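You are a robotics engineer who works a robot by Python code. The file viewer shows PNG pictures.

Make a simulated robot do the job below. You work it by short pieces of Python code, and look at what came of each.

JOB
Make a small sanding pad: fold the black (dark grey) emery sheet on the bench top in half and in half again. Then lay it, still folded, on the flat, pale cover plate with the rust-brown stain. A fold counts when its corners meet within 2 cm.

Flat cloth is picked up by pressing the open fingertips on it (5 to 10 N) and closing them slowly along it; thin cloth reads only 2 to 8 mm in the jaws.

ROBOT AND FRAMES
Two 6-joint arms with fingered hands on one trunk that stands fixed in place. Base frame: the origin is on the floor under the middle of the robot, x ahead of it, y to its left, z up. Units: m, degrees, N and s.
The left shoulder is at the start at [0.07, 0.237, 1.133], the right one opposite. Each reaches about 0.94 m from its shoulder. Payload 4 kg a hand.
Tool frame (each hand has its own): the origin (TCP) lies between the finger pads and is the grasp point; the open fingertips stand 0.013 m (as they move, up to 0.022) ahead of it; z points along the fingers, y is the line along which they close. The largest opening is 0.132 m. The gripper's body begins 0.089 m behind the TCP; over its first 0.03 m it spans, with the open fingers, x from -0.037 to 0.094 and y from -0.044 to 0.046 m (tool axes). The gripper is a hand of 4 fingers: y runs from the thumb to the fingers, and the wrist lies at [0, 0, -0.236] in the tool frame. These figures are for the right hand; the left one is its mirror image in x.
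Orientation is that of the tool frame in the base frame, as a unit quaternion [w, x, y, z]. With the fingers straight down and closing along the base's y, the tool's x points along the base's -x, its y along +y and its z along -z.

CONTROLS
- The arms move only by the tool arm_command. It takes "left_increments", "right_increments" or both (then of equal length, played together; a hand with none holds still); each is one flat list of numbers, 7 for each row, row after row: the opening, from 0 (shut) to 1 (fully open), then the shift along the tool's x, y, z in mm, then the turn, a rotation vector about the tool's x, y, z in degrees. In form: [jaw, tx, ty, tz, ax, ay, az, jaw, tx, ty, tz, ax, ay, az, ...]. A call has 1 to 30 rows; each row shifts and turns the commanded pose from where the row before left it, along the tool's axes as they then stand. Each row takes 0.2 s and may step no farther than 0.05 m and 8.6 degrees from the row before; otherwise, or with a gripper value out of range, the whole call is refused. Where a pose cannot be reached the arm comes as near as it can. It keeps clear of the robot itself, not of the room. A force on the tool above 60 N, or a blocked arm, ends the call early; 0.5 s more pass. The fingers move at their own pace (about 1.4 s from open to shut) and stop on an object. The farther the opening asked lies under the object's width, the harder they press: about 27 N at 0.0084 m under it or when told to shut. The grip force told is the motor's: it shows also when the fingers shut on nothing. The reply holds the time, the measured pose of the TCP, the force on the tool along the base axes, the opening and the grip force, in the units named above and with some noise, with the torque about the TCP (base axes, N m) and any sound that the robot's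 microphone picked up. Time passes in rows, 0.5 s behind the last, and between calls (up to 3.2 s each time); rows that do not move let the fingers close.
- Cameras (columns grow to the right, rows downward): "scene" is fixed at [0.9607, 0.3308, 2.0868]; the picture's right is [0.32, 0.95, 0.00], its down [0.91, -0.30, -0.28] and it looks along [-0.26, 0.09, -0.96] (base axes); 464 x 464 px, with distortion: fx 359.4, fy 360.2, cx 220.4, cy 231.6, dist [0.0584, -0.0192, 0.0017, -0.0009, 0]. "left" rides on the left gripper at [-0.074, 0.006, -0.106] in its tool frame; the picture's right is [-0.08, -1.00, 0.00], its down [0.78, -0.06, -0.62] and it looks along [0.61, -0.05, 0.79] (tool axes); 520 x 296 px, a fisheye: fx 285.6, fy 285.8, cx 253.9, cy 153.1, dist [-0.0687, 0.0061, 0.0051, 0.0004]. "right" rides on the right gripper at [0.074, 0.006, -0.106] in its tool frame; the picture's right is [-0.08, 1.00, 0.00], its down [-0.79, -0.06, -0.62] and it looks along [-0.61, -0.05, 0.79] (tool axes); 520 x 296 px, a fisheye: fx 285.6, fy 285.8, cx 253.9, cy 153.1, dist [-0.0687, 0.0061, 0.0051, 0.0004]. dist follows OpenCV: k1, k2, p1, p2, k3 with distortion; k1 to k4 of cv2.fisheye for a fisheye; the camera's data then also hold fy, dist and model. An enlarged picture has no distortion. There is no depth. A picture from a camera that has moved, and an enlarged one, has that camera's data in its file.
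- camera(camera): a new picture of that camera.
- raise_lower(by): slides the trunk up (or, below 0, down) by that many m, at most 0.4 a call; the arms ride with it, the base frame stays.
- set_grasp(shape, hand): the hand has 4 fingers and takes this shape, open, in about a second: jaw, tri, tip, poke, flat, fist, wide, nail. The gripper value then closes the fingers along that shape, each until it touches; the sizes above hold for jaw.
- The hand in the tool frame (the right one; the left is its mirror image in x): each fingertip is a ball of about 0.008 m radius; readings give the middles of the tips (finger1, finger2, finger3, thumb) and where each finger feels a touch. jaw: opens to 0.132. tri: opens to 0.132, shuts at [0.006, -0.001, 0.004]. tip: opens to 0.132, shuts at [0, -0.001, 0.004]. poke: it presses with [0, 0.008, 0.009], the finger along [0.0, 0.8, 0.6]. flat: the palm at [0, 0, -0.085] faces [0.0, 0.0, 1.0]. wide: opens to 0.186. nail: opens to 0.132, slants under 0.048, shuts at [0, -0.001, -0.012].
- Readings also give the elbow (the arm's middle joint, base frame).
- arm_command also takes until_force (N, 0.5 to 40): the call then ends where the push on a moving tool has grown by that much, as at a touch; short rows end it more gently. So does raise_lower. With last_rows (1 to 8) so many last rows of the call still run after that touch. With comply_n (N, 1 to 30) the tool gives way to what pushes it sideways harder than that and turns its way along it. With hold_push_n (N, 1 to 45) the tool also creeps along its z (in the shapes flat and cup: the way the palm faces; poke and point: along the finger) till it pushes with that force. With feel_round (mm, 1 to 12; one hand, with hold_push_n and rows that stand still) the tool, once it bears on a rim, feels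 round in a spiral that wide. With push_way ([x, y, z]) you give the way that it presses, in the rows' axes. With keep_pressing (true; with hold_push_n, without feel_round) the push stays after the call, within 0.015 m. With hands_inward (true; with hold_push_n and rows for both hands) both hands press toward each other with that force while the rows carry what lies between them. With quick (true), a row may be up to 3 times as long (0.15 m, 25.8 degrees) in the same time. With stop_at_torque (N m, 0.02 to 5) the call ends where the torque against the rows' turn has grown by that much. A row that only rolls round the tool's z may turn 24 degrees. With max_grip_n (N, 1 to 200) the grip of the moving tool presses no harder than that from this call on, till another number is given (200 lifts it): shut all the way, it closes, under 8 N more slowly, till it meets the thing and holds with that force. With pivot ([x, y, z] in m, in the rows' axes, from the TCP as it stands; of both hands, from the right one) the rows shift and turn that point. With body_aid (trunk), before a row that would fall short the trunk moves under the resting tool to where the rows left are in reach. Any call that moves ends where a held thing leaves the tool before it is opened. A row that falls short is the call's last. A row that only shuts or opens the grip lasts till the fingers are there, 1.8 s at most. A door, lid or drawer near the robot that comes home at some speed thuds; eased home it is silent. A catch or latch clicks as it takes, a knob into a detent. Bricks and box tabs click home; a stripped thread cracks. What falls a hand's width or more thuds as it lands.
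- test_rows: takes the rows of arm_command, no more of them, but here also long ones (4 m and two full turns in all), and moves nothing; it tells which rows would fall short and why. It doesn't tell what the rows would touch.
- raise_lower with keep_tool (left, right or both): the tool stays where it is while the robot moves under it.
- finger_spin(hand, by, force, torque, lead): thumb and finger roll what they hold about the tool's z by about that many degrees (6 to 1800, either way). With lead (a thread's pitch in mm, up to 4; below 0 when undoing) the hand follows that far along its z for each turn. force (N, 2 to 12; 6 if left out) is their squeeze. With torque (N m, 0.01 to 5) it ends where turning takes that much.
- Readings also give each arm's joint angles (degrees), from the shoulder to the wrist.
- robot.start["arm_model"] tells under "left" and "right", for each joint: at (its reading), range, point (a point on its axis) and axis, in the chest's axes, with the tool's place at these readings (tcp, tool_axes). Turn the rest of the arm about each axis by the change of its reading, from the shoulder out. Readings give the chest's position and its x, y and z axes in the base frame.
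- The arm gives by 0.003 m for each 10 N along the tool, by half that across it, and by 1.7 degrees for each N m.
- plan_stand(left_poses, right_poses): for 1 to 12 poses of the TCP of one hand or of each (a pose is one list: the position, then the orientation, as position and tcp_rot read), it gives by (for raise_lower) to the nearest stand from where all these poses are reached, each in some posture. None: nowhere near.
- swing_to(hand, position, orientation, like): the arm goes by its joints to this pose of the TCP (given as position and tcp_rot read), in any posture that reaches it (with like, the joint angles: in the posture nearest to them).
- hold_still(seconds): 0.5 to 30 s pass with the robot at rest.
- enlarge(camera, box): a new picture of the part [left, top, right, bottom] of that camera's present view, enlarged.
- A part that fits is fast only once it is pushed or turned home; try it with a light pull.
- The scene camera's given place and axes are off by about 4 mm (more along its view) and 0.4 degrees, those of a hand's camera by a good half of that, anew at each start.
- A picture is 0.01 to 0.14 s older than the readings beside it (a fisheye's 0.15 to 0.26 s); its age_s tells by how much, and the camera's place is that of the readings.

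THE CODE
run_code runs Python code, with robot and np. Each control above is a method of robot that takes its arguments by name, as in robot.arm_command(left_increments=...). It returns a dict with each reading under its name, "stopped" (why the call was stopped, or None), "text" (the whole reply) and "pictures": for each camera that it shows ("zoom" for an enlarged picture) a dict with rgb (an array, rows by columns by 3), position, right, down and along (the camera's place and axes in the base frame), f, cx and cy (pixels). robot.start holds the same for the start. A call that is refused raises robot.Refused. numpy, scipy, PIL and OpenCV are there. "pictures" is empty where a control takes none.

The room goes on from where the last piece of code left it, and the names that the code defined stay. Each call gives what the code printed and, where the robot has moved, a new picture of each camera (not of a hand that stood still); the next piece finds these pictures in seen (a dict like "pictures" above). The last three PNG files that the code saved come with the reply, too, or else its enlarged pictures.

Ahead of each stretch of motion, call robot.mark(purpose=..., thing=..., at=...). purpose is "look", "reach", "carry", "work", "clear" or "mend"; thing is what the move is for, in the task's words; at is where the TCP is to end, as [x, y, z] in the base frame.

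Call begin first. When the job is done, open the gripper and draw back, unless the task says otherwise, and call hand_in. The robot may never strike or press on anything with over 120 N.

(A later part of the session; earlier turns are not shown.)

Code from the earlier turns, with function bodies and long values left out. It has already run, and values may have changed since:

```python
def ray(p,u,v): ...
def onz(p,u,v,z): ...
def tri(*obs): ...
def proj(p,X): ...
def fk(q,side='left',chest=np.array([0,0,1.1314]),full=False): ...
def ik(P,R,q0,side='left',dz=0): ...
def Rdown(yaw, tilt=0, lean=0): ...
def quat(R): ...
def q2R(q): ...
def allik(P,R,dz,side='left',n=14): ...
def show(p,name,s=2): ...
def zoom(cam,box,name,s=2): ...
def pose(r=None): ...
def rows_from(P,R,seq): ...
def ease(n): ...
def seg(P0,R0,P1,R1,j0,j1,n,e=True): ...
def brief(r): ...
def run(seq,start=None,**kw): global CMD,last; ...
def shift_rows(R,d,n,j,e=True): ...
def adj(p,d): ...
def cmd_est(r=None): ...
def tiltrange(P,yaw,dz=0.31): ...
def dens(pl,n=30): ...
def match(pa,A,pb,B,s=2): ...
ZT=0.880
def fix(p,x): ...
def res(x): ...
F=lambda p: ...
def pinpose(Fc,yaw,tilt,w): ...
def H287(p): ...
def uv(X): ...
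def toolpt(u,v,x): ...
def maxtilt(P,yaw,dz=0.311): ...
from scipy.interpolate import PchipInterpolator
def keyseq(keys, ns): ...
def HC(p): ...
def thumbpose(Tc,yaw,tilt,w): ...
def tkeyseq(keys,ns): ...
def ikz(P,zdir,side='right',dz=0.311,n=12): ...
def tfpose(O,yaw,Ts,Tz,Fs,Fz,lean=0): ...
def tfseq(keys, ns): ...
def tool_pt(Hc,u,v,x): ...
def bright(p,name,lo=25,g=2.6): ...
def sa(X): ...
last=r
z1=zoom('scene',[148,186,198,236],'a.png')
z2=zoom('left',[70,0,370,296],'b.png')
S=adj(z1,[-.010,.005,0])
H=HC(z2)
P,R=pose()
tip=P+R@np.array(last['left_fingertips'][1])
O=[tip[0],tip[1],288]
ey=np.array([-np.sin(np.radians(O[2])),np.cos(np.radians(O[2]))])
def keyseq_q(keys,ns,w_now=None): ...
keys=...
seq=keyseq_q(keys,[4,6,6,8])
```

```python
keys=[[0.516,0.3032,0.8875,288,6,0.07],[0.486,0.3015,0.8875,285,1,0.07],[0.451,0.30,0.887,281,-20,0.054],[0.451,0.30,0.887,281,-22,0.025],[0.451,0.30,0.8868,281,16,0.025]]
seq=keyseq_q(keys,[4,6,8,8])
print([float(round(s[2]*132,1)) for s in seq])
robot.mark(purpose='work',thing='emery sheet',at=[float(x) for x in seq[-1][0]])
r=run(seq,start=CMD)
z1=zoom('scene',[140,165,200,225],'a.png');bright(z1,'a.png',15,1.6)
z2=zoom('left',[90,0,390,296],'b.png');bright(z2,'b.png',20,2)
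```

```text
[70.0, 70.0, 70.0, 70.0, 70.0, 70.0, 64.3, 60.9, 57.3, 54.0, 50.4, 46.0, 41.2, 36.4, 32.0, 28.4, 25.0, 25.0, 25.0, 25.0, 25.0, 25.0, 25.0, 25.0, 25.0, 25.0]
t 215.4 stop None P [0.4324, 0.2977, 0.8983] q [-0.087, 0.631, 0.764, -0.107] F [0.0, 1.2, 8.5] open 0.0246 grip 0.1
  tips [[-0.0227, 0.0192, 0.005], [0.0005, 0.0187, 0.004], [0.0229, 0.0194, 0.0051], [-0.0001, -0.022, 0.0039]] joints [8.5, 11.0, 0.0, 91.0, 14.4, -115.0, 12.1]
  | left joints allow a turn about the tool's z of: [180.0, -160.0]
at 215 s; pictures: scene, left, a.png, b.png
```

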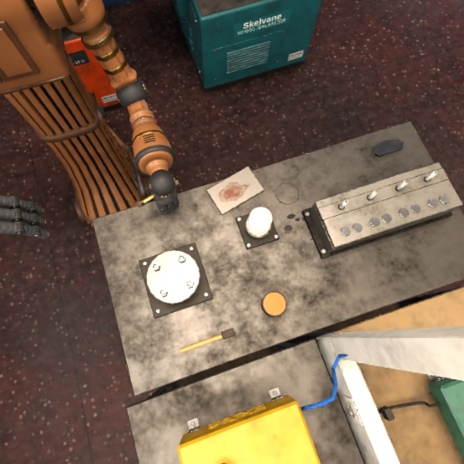

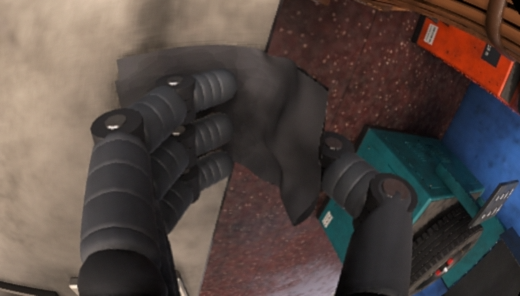

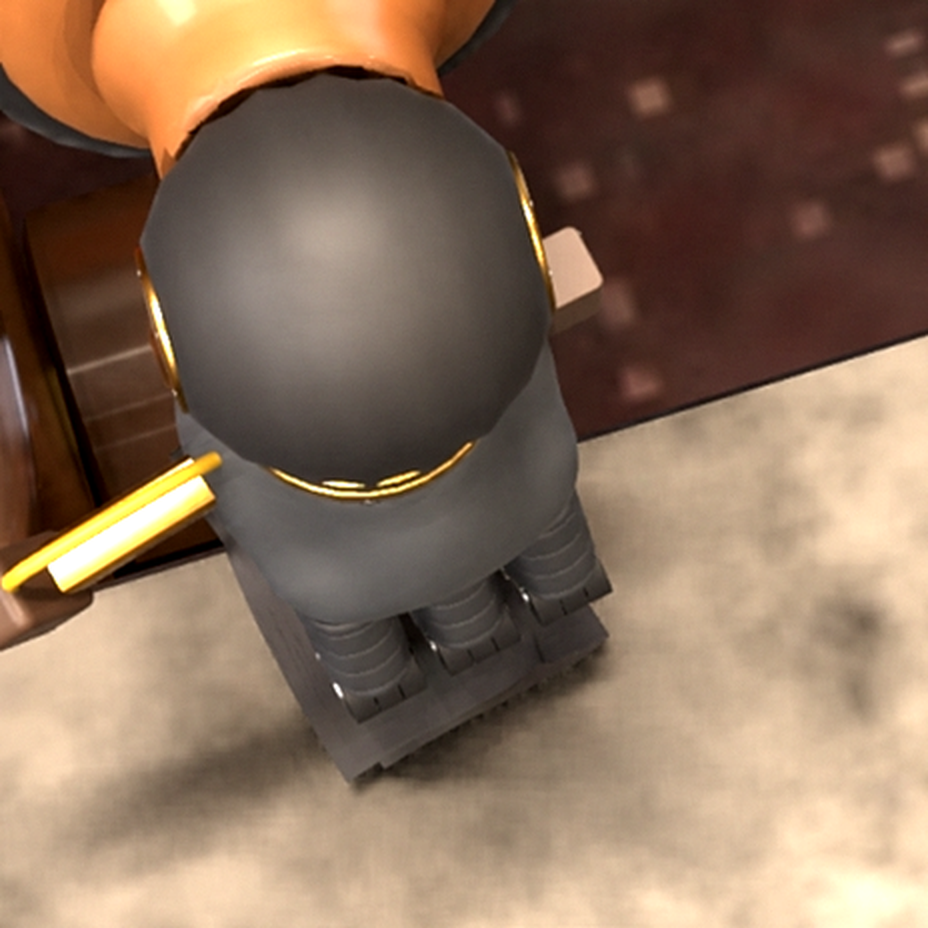

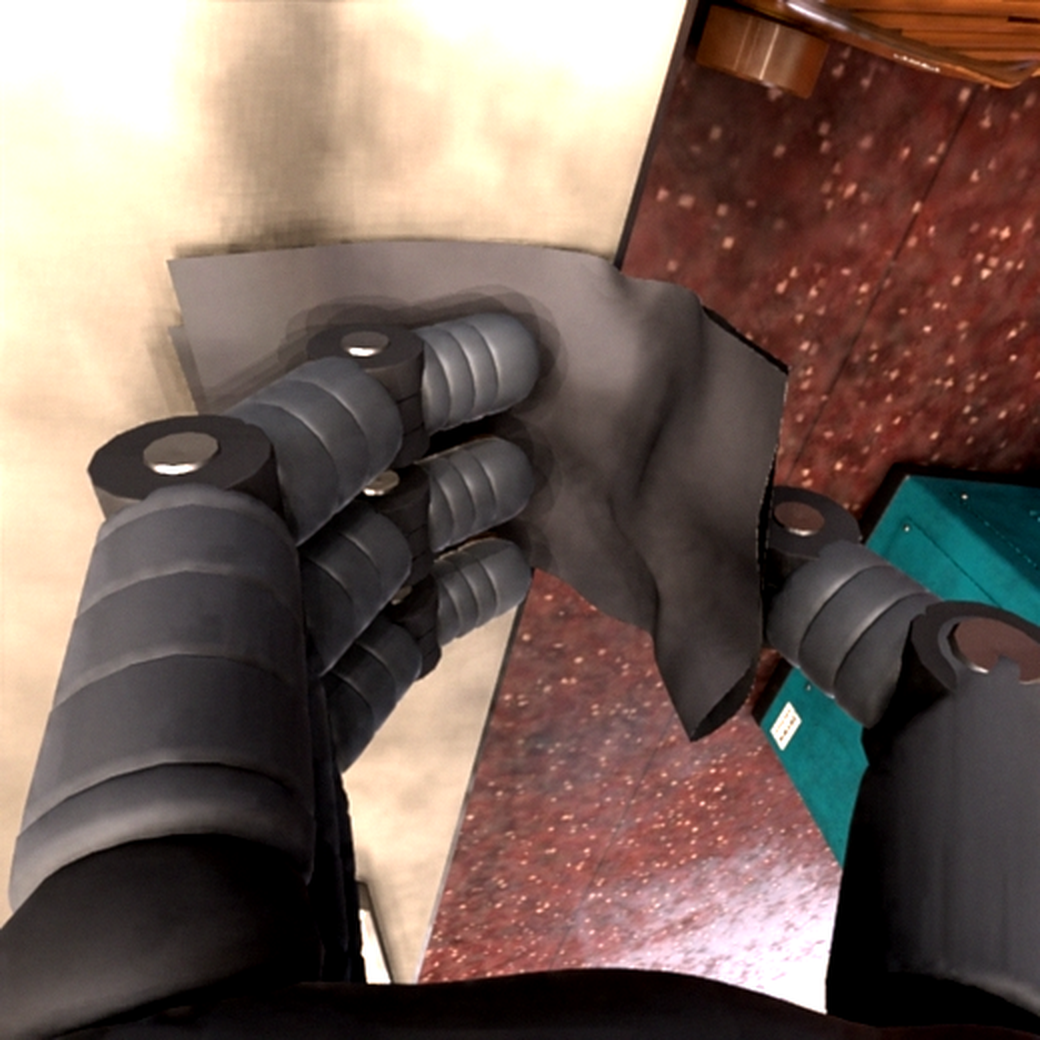

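```python
keys=[[0.451,0.30,0.8868,281,16,0.025],[0.462,0.30,0.8868,305,22,0.0185],[0.482,0.30,0.8868,330,35,0.012],[0.50,0.30,0.8868,348,44,0.0055]]
seq=keyseq_q(keys,[6,5,6])
seq+=[seq[-1]]*3
print([float(round(s[2]*132,1)) for s in seq])
t=robot.test_rows(left_increments=rows_from(*CMD,seq))['text'];print(t)
if t.startswith('every row'):
    robot.mark(purpose='work',thing='emery sheet',at=[float(x) for x in seq[-1][0]])
    r=run(seq,start=CMD)
    z1=zoom('scene',[150,180,200,230],'a.png');bright(z1,'a.png',15,1.6)
    z2=zoom('left',[110,0,390,280],'b.png');bright(z2,'b.png',20,2)
```

```text
[25.0, 25.0, 25.0, 18.5, 18.5, 18.5, 18.5, 18.5, 12.0, 12.0, 12.0, 12.0, 12.0, 5.5, 5.5, 5.5, 5.5, 5.5, 5.5, 5.5]
every row is in reach
left fingertips at the last pose, as now bent (base frame): [[0.521, 0.301, 0.879], [0.499, 0.306, 0.879], [0.476, 0.311, 0.88], [0.493, 0.278, 0.909]]
t 220.0 stop None P [0.4985, 0.298, 0.8987] q [-0.042, 0.092, 0.923, -0.372] F [-2.2, 1.1, 8.6] open 0.0033 grip 1.0
  tips [[-0.0229, 0.005, 0.0037], [0.0003, 0.0072, 0.0043], [0.0225, 0.0072, 0.0041], [-0.0003, -0.0102, 0.0024]] joints [19.0, 23.5, 0.0, 60.9, 62.8, -100.1, 68.1]
  | left_mean force: [-1.13, 0.55, 7.41]
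  | left_touch: [[-0.0236, 0.0288, -0.0029], [-0.0004, 0.0295, -0.004], -, -]
  | left joints allow a turn about the tool's z of: [240.0, -100.0]
at 220 s; pictures: scene, left, a.png, b.png
```

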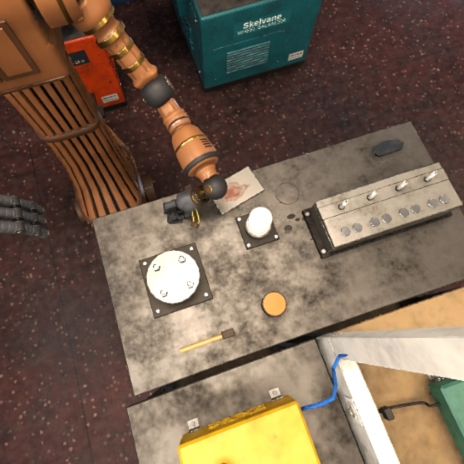

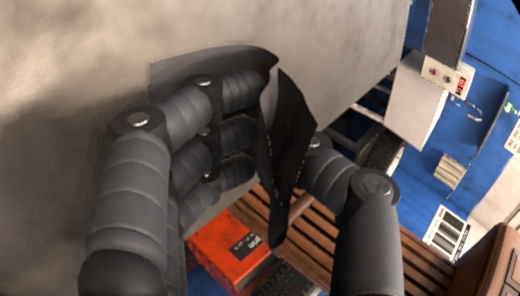

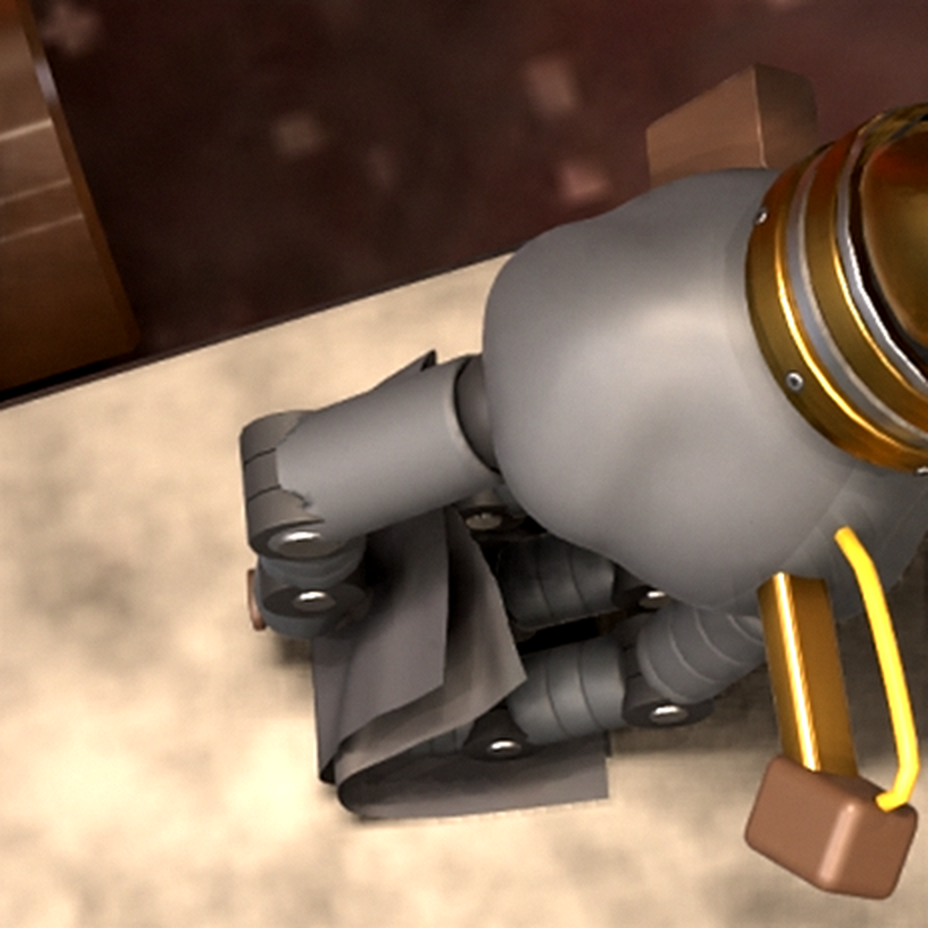

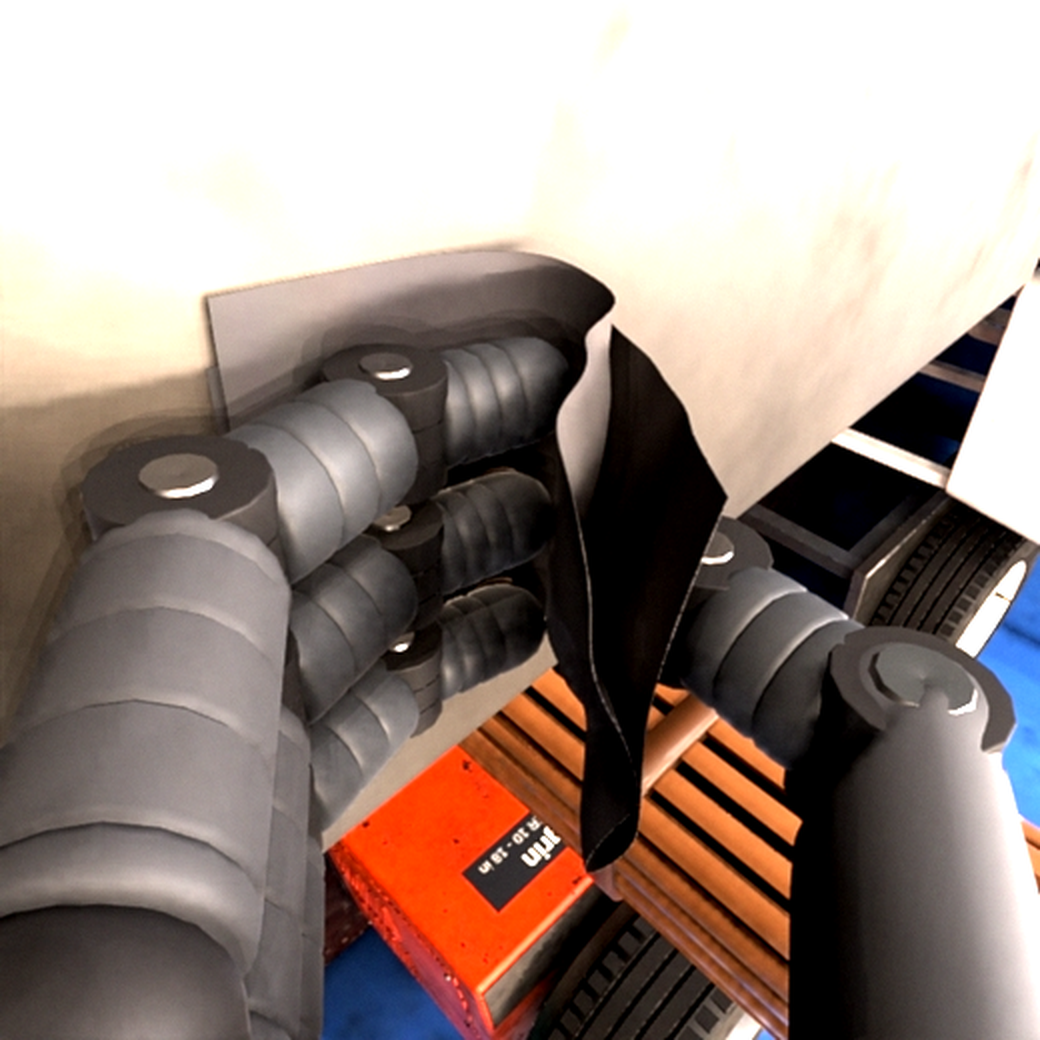

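```python
S=adj(z1,[-.008,.004,0]);H=HC(z2);P,R=pose()
tip=P+R@np.array(last['left_fingertips'][1])
O=[0.50,0.30,348];ey=np.array([-np.sin(np.radians(O[2])),np.cos(np.radians(O[2]))]);ex=np.array([ey[1],-ey[0]])
print('tips',[sa(P+R@np.array(t)) for t in last['left_fingertips']],'cam',sa(H['position']))
for nm,a,b in [('nt',(608,797),(207,297)),('inner',(527,680),(591,630)),('outer',(444,685),(727,496)),('loop',(338,790),(613,298)),('sf',(433,351),(590,868))]:
    X,e=tri((S,a[0]/2,a[1]/2),(H,b[0]/2,b[1]/2));print(nm,sa(X),e)
print('nb',sa(onz(H,208/2,370/2,.882)),'nt',sa(onz(H,207/2,297/2,.882)),sa(onz(S,608/2,797/2,.882)))
```

```text
tips [(-1.1, 21.8, 12.4), (-0.1, -1.4, 10.6), (-0.1, -23.6, 11.0), (-11.3, -0.6, 24.0)] cam (77.9, 72.3, 88.5)
nt (40.4, 40.3, 2.3) [0.0014, 0.0014]
inner (34.4, 32.1, 57.2) [0.0047, 0.0047]
outer (16.8, 33.7, 55.7) [0.001, 0.001]
loop (-8.3, 37.3, 17.8) [0.0023, 0.0023]
sf (19.0, -32.0, 51.4) [0.0001, 0.0001]
nb (41.5, 30.7, 2.0) nt (40.3, 38.8, 2.0) (40.2, 41.7, 2.0)
at 220 s; pictures: none, as the robot has not moved
```

```python
def pk(s,z,tilt,w,yaw=None,a=0):
    p=np.array(O[:2])+ey*s/1000+ex*a/1000;return [p[0],p[1],ZT+z/1000,yaw or O[2],tilt,w/1000]
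keys=[pk(0,6.8,44,5.5),pk(1,12.5,42,14),pk(12,13.5,40,28),pk(30,13.5,39,45)]
seq=keyseq_q(keys,[2,3,5]);seq+=[seq[-1]]
print([float(round(s[2]*132,1)) for s in seq])
robot.mark(purpose='work',thing='emery sheet',at=[float(x) for x in seq[-1][0]])
r=run(seq,start=CMD)
z1=zoom('scene',[150,180,200,230],'a.png');bright(z1,'a.png',15,1.6)
z2=zoom('left',[110,0,390,280],'b.png');bright(z2,'b.png',10,1.8)
```

```text
[8.6, 14.0, 18.7, 23.6, 28.0, 32.3, 36.9, 40.9, 45.0, 45.0, 45.0]
t 222.3 stop None P [0.4993, 0.3095, 0.9142] q [-0.038, 0.095, 0.937, -0.335] F [-0.4, 0.5, 0.6] open 0.0445 grip 0.0
  tips [[-0.0236, 0.0298, 0.0049], [0.0002, 0.0302, 0.0055], [0.0228, 0.0305, 0.0064], [-0.0002, -0.0323, 0.0028]] joints [17.5, 25.1, 0.0, 67.4, 60.8, -101.1, 71.7]
  | left joints allow a turn about the tool's z of: [240.0, -100.0]
at 222 s; pictures: scene, left, a.png, b.png
```

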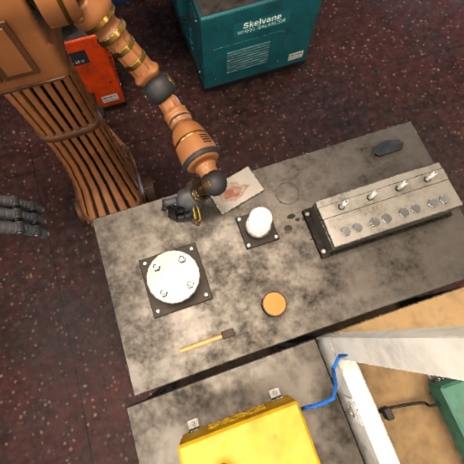

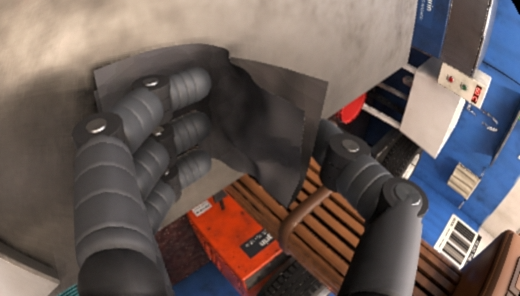

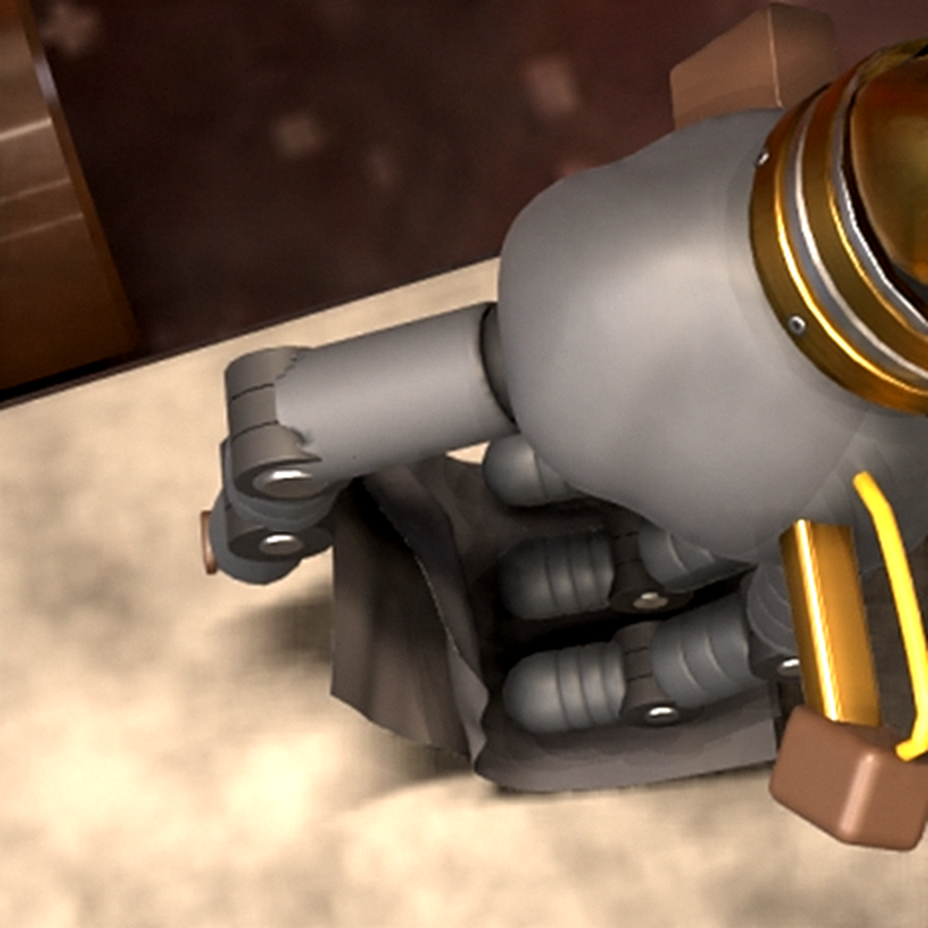

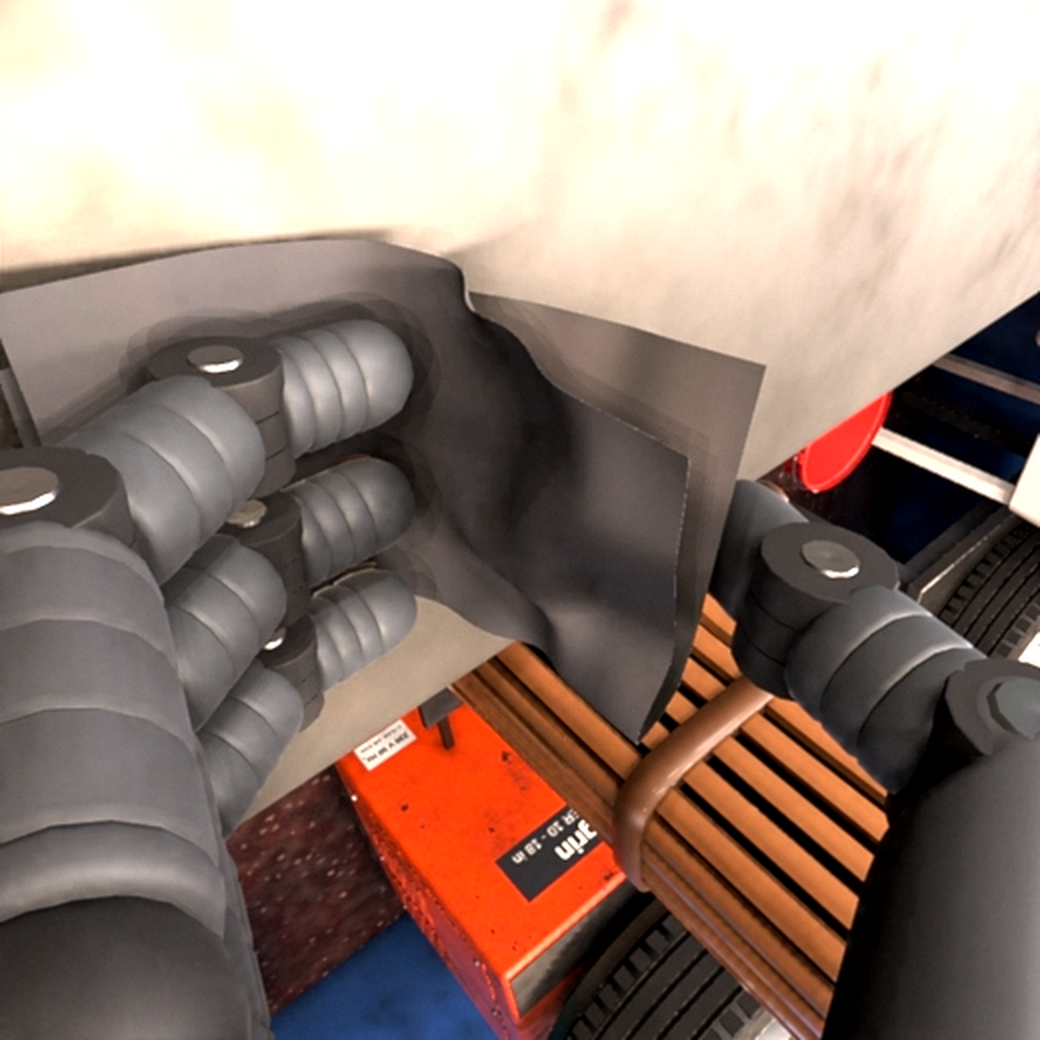

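```python
S=adj(z1,[-.008,.004,0]);H=HC(z2);P,R=pose()
print('tips',[sa(P+R@np.array(t)) for t in last['left_fingertips']],'cam',sa(H['position']))
for nm,a,b in [('nt',(778,760),(0,294)),('inner',(418,562),(688,458)),('outer',(331,694),(766,366)),('loop',(476,768),(462,272))]:
    X,e=tri((S,a[0]/2,a[1]/2),(H,b[0]/2,b[1]/2));print(nm,sa(X),e)
def ona(Hc,u,v,a):
    o,d=ray(Hc,u/2,v/2);e3=np.r_[ex,0];t=(a/1000-(o-np.r_[O[:2],0])@e3)/(d@e3);return sa(o+d*t)
print('sf',ona(H,640,742,-33),'spine',ona(H,548,650,-27),ona(H,490,632,-27),ona(H,420,597,-27))
print('inner',[ona(H,688,458,a) for a in (25,30,35)],'outer',[ona(H,766,366,a) for a in (30,35,40)])
```

```text
tips [(29.2, 20.7, 11.3), (29.0, -3.1, 10.8), (28.5, -25.7, 10.1), (-17.6, -2.2, 52.5)] cam (84.0, 70.5, 110.0)
nt (74.7, 48.3, 39.2) [0.0019, 0.0019]
inner (11.7, 16.3, 56.9) [0.0054, 0.0054]
outer (-4.0, 31.5, 53.7) [0.0017, 0.0017]
loop (17.4, 35.7, 16.8) [0.0022, 0.0022]
sf (6.8, -33.0, 56.4) spine (9.8, -27.0, 35.3) (15.4, -27.0, 25.9) (20.4, -27.0, 11.0)
inner [(15.5, 25.0, 59.6), (23.0, 30.0, 65.1), (30.6, 35.0, 70.7)] outer [(-3.6, 30.0, 54.2), (7.2, 35.0, 61.1), (18.0, 40.0, 68.0)]
at 222 s; pictures: none, as the robot has not moved
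```

```python
def tf2pin(Ts,Tz,Fs,Fz,a=0,yaw=None):
    d=np.hypot(Fs-Ts,Tz-Fz);tilt=np.degrees(np.arctan2(Tz-Fz,Fs-Ts))-np.degrees(1.3/d)
    return pk(Fs,Fz,tilt,d-18,yaw,a)
print(tf2pin(-17.6,54.5,30,13.5))
keys=[pk(30,13.5,39,45),tf2pin(-36,48,30,13.5),tf2pin(-40,36,44,14.5),tf2pin(-38,32,60,14)]
seq=keyseq_q(keys,[3,4,4]);seq+=[seq[-1]]
print([float(round(s[2]*132,1)) for s in seq])
robot.mark(purpose='work',thing='emery sheet',at=[float(x) for x in seq[-1][0]])
r=run(seq,start=CMD)
z1=zoom('scene',[150,180,200,230],'a.png');bright(z1,'a.png',15,1.6)
z2=zoom('left',[110,0,390,280],'b.png');bright(z2,'b.png',10,1.8)
```

```text
[np.float64(0.5062373507245328), np.float64(0.32934442802201414), 0.8935, 348, np.float64(39.5541652575535), np.float64(0.044823244105983574)]
[45.0, 52.0, 56.5, 59.7, 59.7, 68.7, 68.7, 72.5, 76.7, 81.6, 81.6, 81.6]
t 225.0 stop None P [0.5001, 0.3121, 0.9063] q [-0.013, 0.101, 0.991, -0.086] F [0.1, 0.3, -0.2] open 0.0794 grip 0.1
  tips [[-0.0229, 0.0481, 0.0051], [-0.0001, 0.0489, 0.0043], [0.0224, 0.0476, 0.0063], [0.0001, -0.0501, 0.003]] joints [11.3, 16.7, 0.0, 87.8, 26.3, -101.6, 79.4]
  | left joints allow a turn about the tool's z of: [250.0, -90.0]
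at 225 s; pictures: scene, left, a.png, b.png
```

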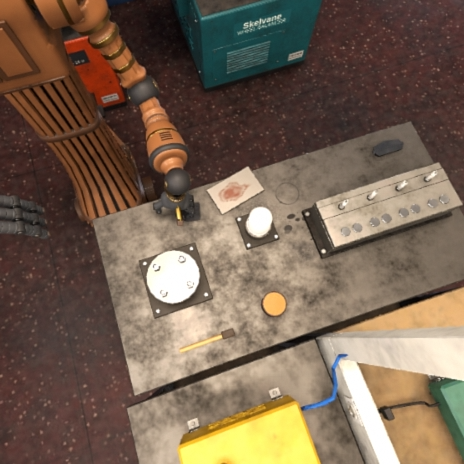

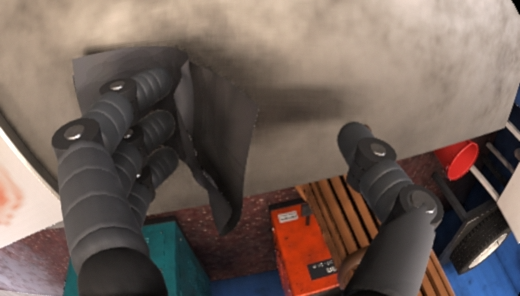

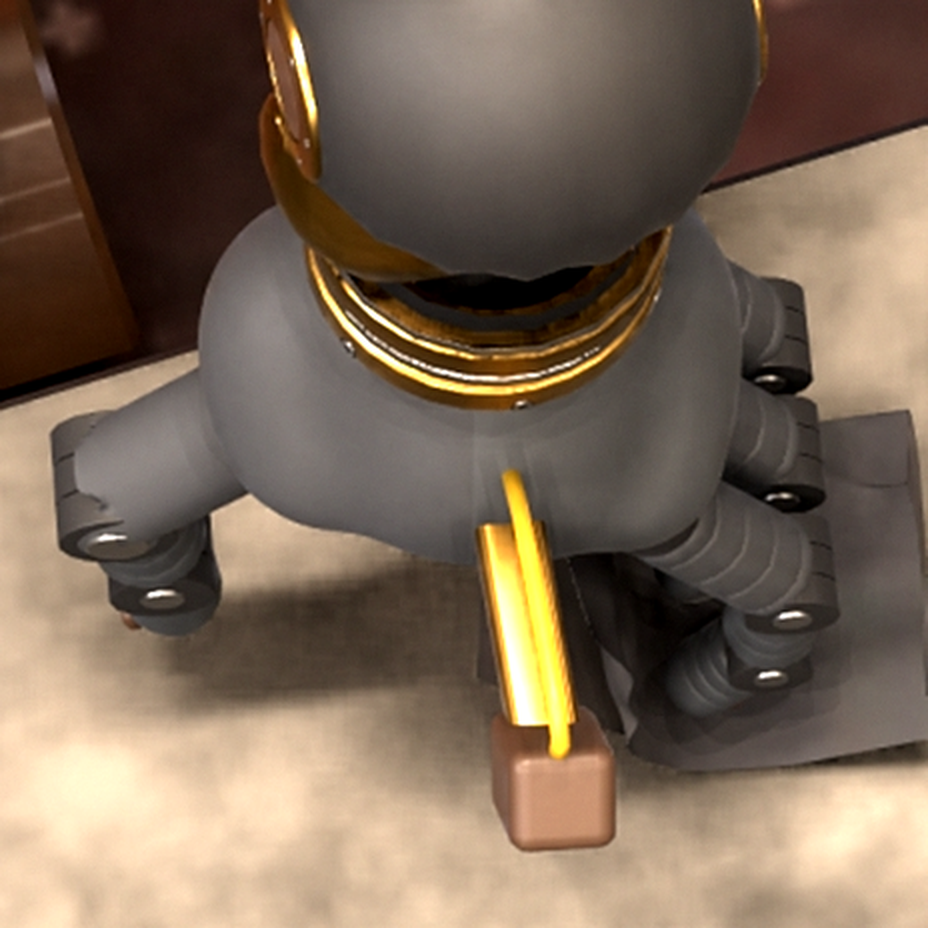

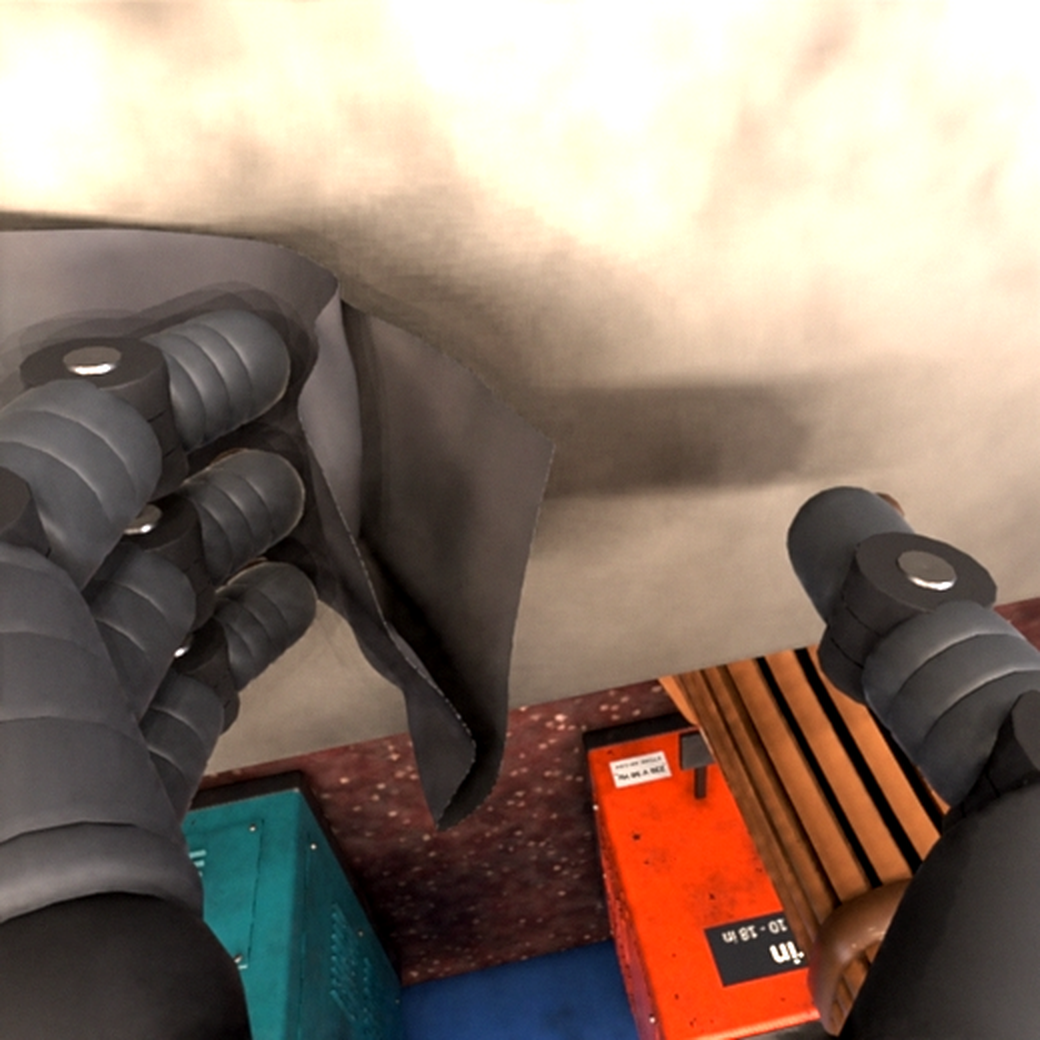

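```python
keys=[tf2pin(-38,32,60,14),tf2pin(-88,31,10,13),tf2pin(-86,44,11,34),tf2pin(-57,44,41,36)]
keys=[k[:5]+[0.0816] for k in keys]
seq=keyseq_q(keys,[5,4,4])
robot.mark(purpose='work',thing='emery sheet',at=[float(x) for x in seq[-1][0]])
r=run(seq,start=CMD)
z1=zoom('scene',[150,180,200,230],'a.png');bright(z1,'a.png',15,1.6)
z2=zoom('left',[80,0,360,280],'b.png');bright(z2,'b.png',10,1.8)
```

```text
t 228.7 stop None P [0.4939, 0.2934, 0.9232] q [-0.006, 0.105, 0.994, -0.037] F [-0.4, -0.8, -0.2] open 0.0794 grip 0.1
  tips [[-0.0228, 0.0495, 0.0048], [-0.0001, 0.0489, 0.0043], [0.0229, 0.0492, 0.0063], [0.0001, -0.0501, 0.003]] joints [9.8, 11.6, 0.0, 94.7, 16.1, -105.4, 80.0]
  | left joints allow a turn about the tool's z of: [250.0, -90.0]
at 229 s; pictures: scene, left, a.png, b.png
```

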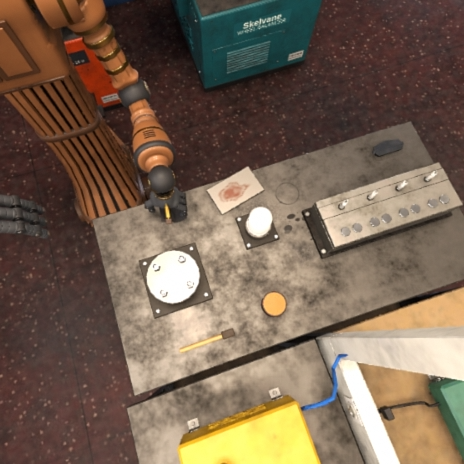

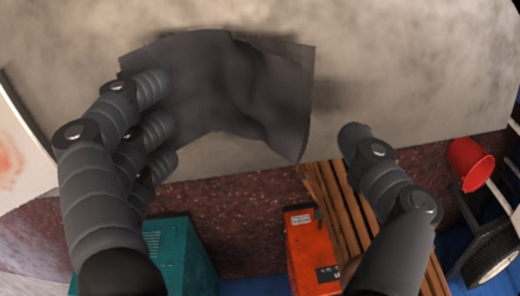

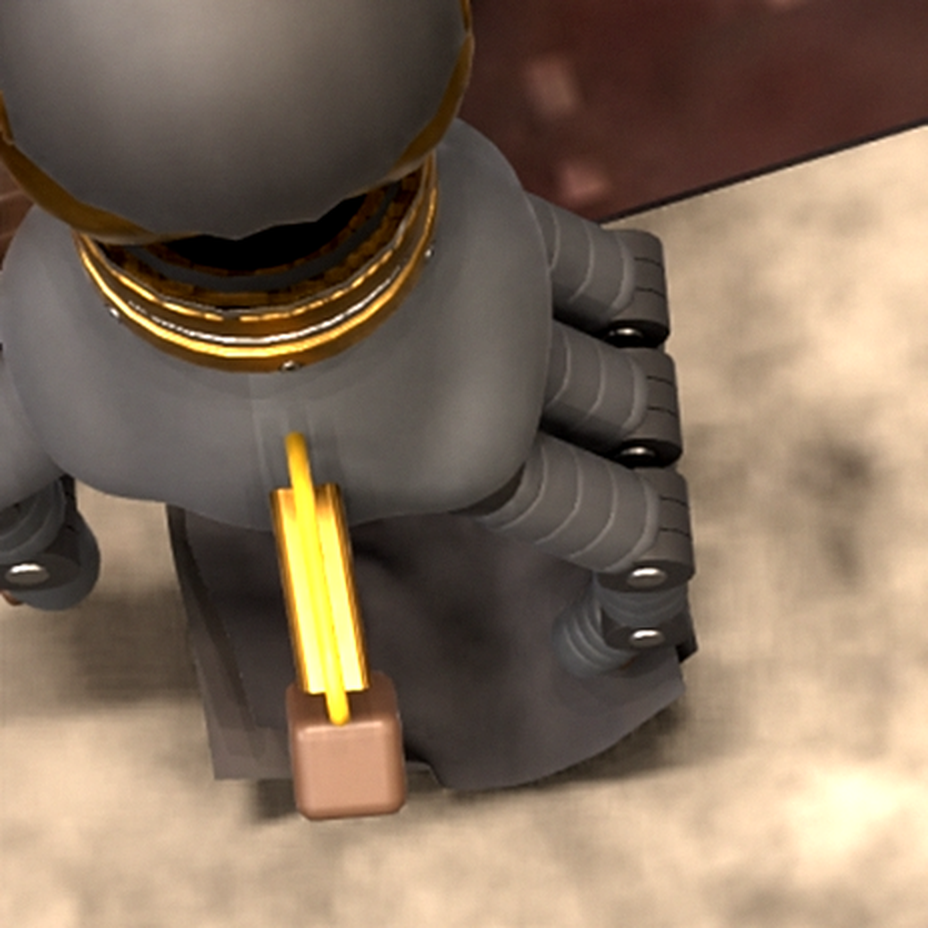

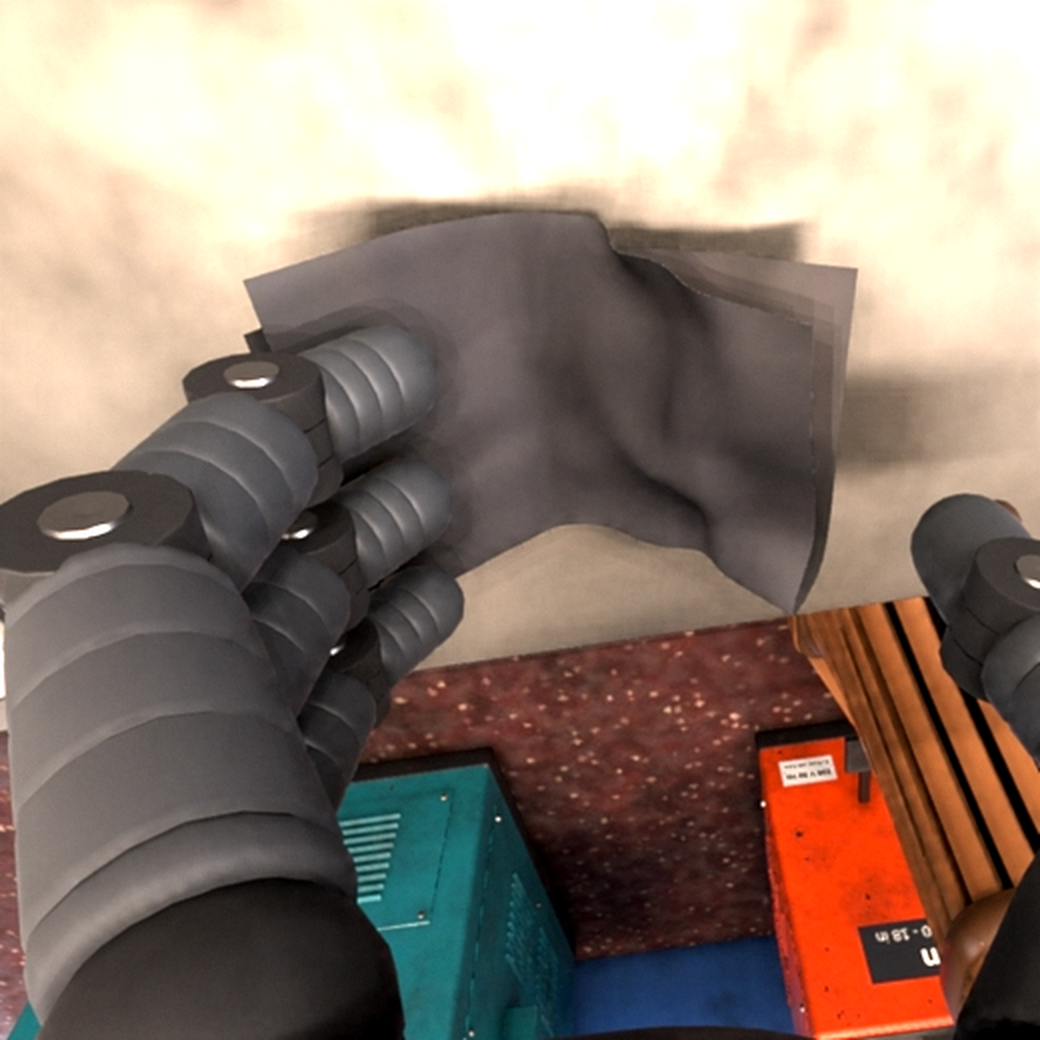

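```python
S=adj(z1,[-.008,.004,0]);H=HC(z2);P,R=pose()
print('tips',[sa(P+R@np.array(t)) for t in last['left_fingertips']],'cam',sa(H['position']))
for nm,a,b in [('nt',(686,692),(244,282)),('nb',(697,650),(244,335)),('outer',(215,779),(857,268)),('inner',(256,738),(812,325)),('loop',(442,787),(598,216))]:
    X,e=tri((S,a[0]/2,a[1]/2),(H,b[0]/2,b[1]/2));print(nm,sa(X),e)
print('sf',ona(H,793,615,-33),'spine',ona(H,705,550,-27),ona(H,570,524,-27),ona(H,460,575,-27))
print('nt',[ona(H,244,282,a) for a in (30,35,40)])
```

```text
tips [(41.3, 18.2, 34.6), (40.7, -4.5, 35.3), (40.9, -27.5, 33.3), (-57.9, -4.8, 44.0)] cam (10.0, 69.5, 148.9)
nt (58.5, 32.0, 33.9) [0.0013, 0.0013]
nb (61.1, 23.9, 32.8) [0.0012, 0.0012]
outer (-30.9, 35.6, 23.4) [0.0013, 0.0013]
inner (-19.5, 35.0, 45.4) [0.0022, 0.0022]
loop (9.2, 34.0, -2.6) [0.0008, 0.0008]
sf (-31.4, -33.0, 29.9) spine (-14.0, -27.0, 16.0) (14.8, -27.0, 7.2) (35.7, -27.0, 25.8)
nt [(59.6, 30.0, 31.9), (53.3, 35.0, 46.7), (47.0, 40.0, 61.6)]
at 229 s; pictures: none, as the robot has not moved
```

```python
keys=[pk(41,36,4.2,81.6),pk(45,38,5,81.6,a=1),pk(45,20,10,81.6,a=1),pk(45,6.8,15,81.6,a=1)]
seq=keyseq_q(keys,[2,4,4])
robot.mark(purpose='work',thing='emery sheet',at=[float(x) for x in seq[-1][0]])
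r=run(seq,start=CMD)
z1=zoom('scene',[150,180,200,230],'a.png');bright(z1,'a.png',15,1.6)
z2=zoom('left',[80,0,380,296],'b.png');bright(z2,'b.png',10,1.8)
```

```text
t 231.3 stop None P [0.4974, 0.2997, 0.9052] q [-0.015, 0.1, 0.987, -0.122] F [-2.3, 0.5, 10.2] open 0.0804 grip 0.1
  tips [[-0.0227, 0.0476, 0.0046], [0.0006, 0.0485, 0.0044], [0.0227, 0.0482, 0.0047], [0.0001, -0.0501, 0.003]] joints [11.4, 17.2, 0.0, 86.9, 31.2, -101.6, 80.1]
  | left joints allow a turn about the tool's z of: [250.0, -90.0]
at 231 s; pictures: scene, left, a.png, b.png
```

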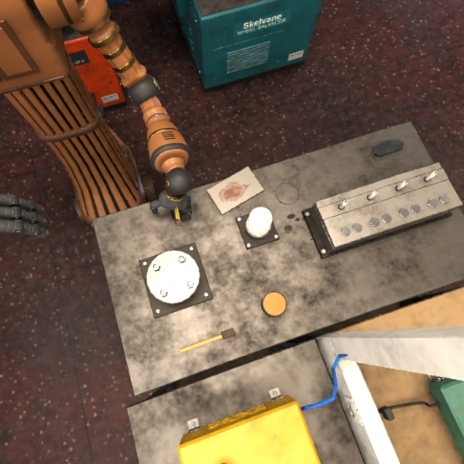

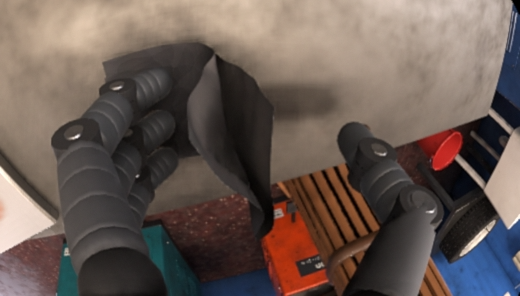

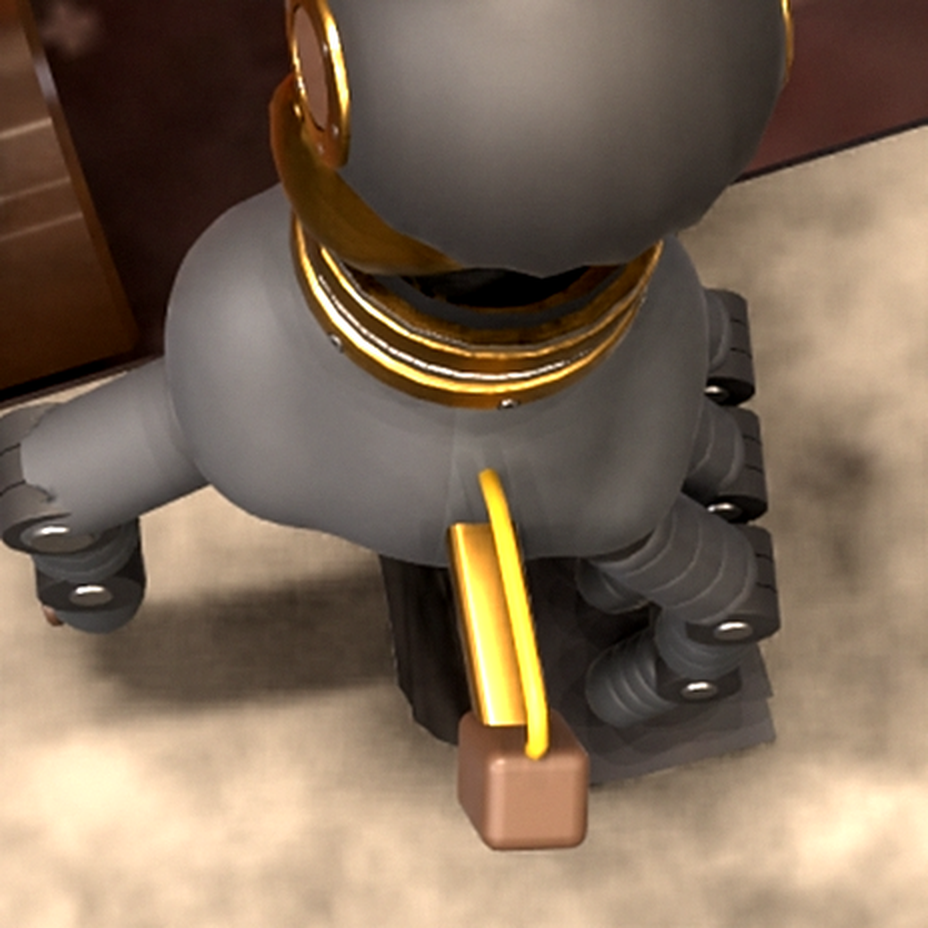

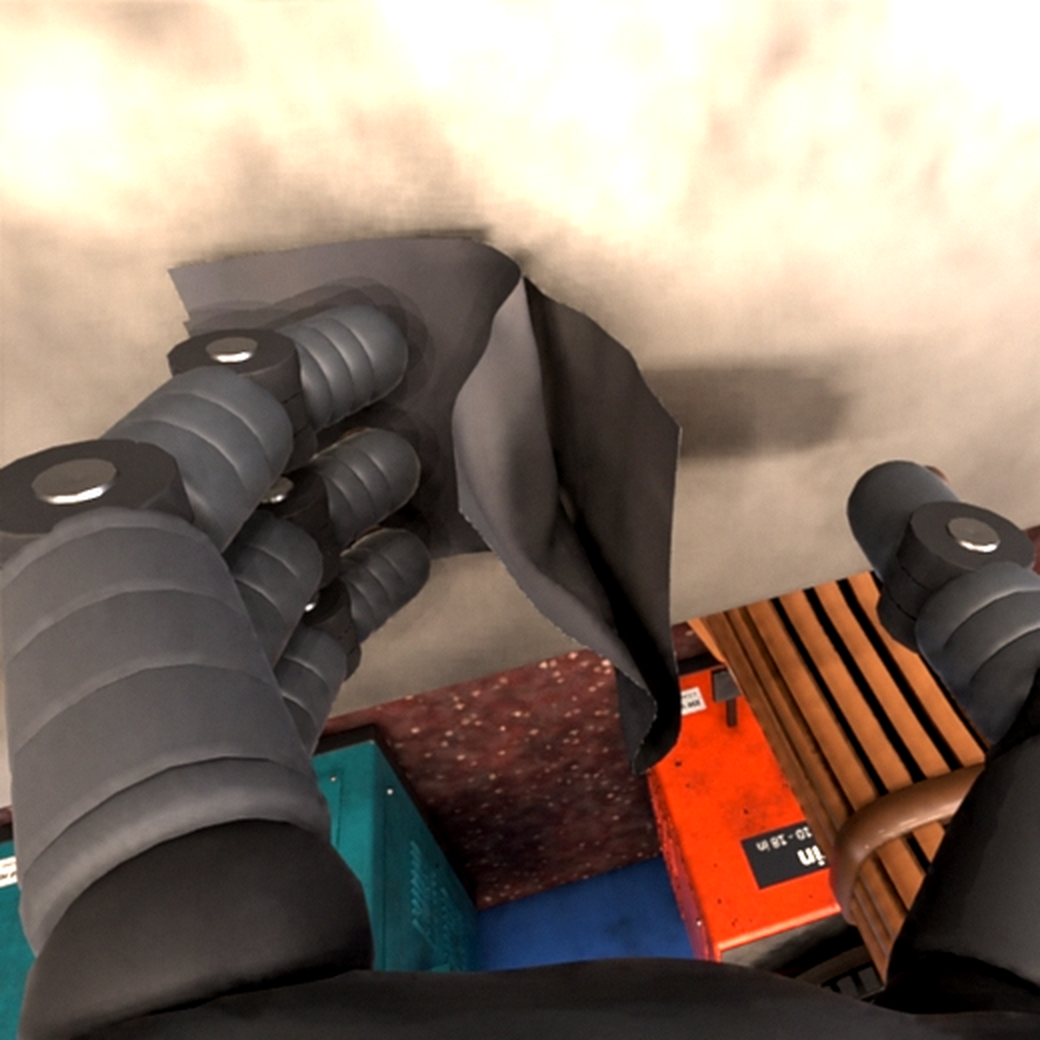

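```python
S=adj(z1,[-.008,.004,0]);H=HC(z2);P,R=pose()
print('tips',[sa(P+R@np.array(t)) for t in last['left_fingertips']],'cam',sa(H['position']))
for nm,a,b in [('nt',(775,740),(168,270)),('nb',(772,695),(184,323)),('outer',(412,720),(681,428))]:
    X,e=tri((S,a[0]/2,a[1]/2),(H,b[0]/2,b[1]/2));print(nm,sa(X),e)
print('nt',[sa(onz(H,168/2,270/2,z)) for z in (.883,.89)])
print('loop',[ona(H,523,274,a) for a in (33,36,39)],'foot',sa(onz(H,470/2,238/2,.883)))
print('outer',[ona(H,681,428,a) for a in (30,33,36)],'inner',[ona(H,460,510,a) for a in (27,30,33)])
print('outer edge',ona(H,672,560,10),ona(H,672,630,-2),ona(H,680,720,-20),'sf',ona(H,637,775,-33))
print('spine',sa(onz(H,490/2,552/2,.883)),sa(onz(H,430/2,558/2,.883)))
```

```text
tips [(44.4, 19.8, 9.0), (45.1, -3.5, 9.1), (44.6, -25.6, 9.0), (-50.2, -2.2, 34.5)] cam (36.1, 71.7, 126.3)
nt (72.5, 32.1, 1.6) [0.0016, 0.0016]
nb (72.6, 23.6, 2.1) [0.0013, 0.0013]
outer (14.1, 44.7, 75.6) [0.0033, 0.0033]
nt [(72.2, 30.8, 3.0), (70.2, 33.2, 10.0)]
loop [(20.2, 33.0, 10.8), (21.5, 36.0, 19.8), (22.7, 39.0, 28.7)] foot (27.6, 36.1, 3.0)
outer [(7.8, 30.0, 55.4), (9.8, 33.0, 60.5), (11.9, 36.0, 65.6)] inner [(34.2, 27.0, 64.4), (34.3, 30.0, 68.5), (34.4, 33.0, 72.7)]
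outer edge (6.5, 10.0, 56.0) (5.4, -2.0, 57.5) (2.5, -20.0, 60.0) sf (8.3, -33.0, 60.1)
spine (26.5, -29.0, 3.0) (39.1, -29.2, 3.0)
at 231 s; pictures: none, as the robot has not moved
```

```python
keys=[pk(45,6.8,15,81.6,a=1),pk(44,28,12,81.6,a=1),pk(54,37,10,81.6,a=0),pk(59,22,13,81.6,a=0),pk(60,6.8,16,81.6,a=0)]
seq=keyseq_q(keys,[3,3,3,3])
robot.mark(purpose='mend',thing='emery sheet',at=[float(x) for x in seq[-1][0]])
r=run(seq,start=CMD)
z1=zoom('scene',[155,180,205,230],'a.png');bright(z1,'a.png',15,1.6)
z2=zoom('left',[80,0,380,296],'b.png');bright(z2,'b.png',10,1.8)
```

```text
t 234.0 stop None P [0.4991, 0.3149, 0.9067] q [-0.019, 0.103, 0.986, -0.133] F [-0.7, -0.2, 6.9] open 0.0805 grip 0.0
  tips [[-0.0227, 0.0476, 0.0046], [0.0006, 0.0485, 0.0044], [0.0223, 0.0488, 0.0048], [0.0001, -0.0501, 0.003]] joints [12.3, 19.4, 0.0, 84.7, 34.3, -101.2, 78.7]
  | left joints allow a turn about the tool's z of: [250.0, -90.0]
at 234 s; pictures: scene, left, a.png, b.png
```

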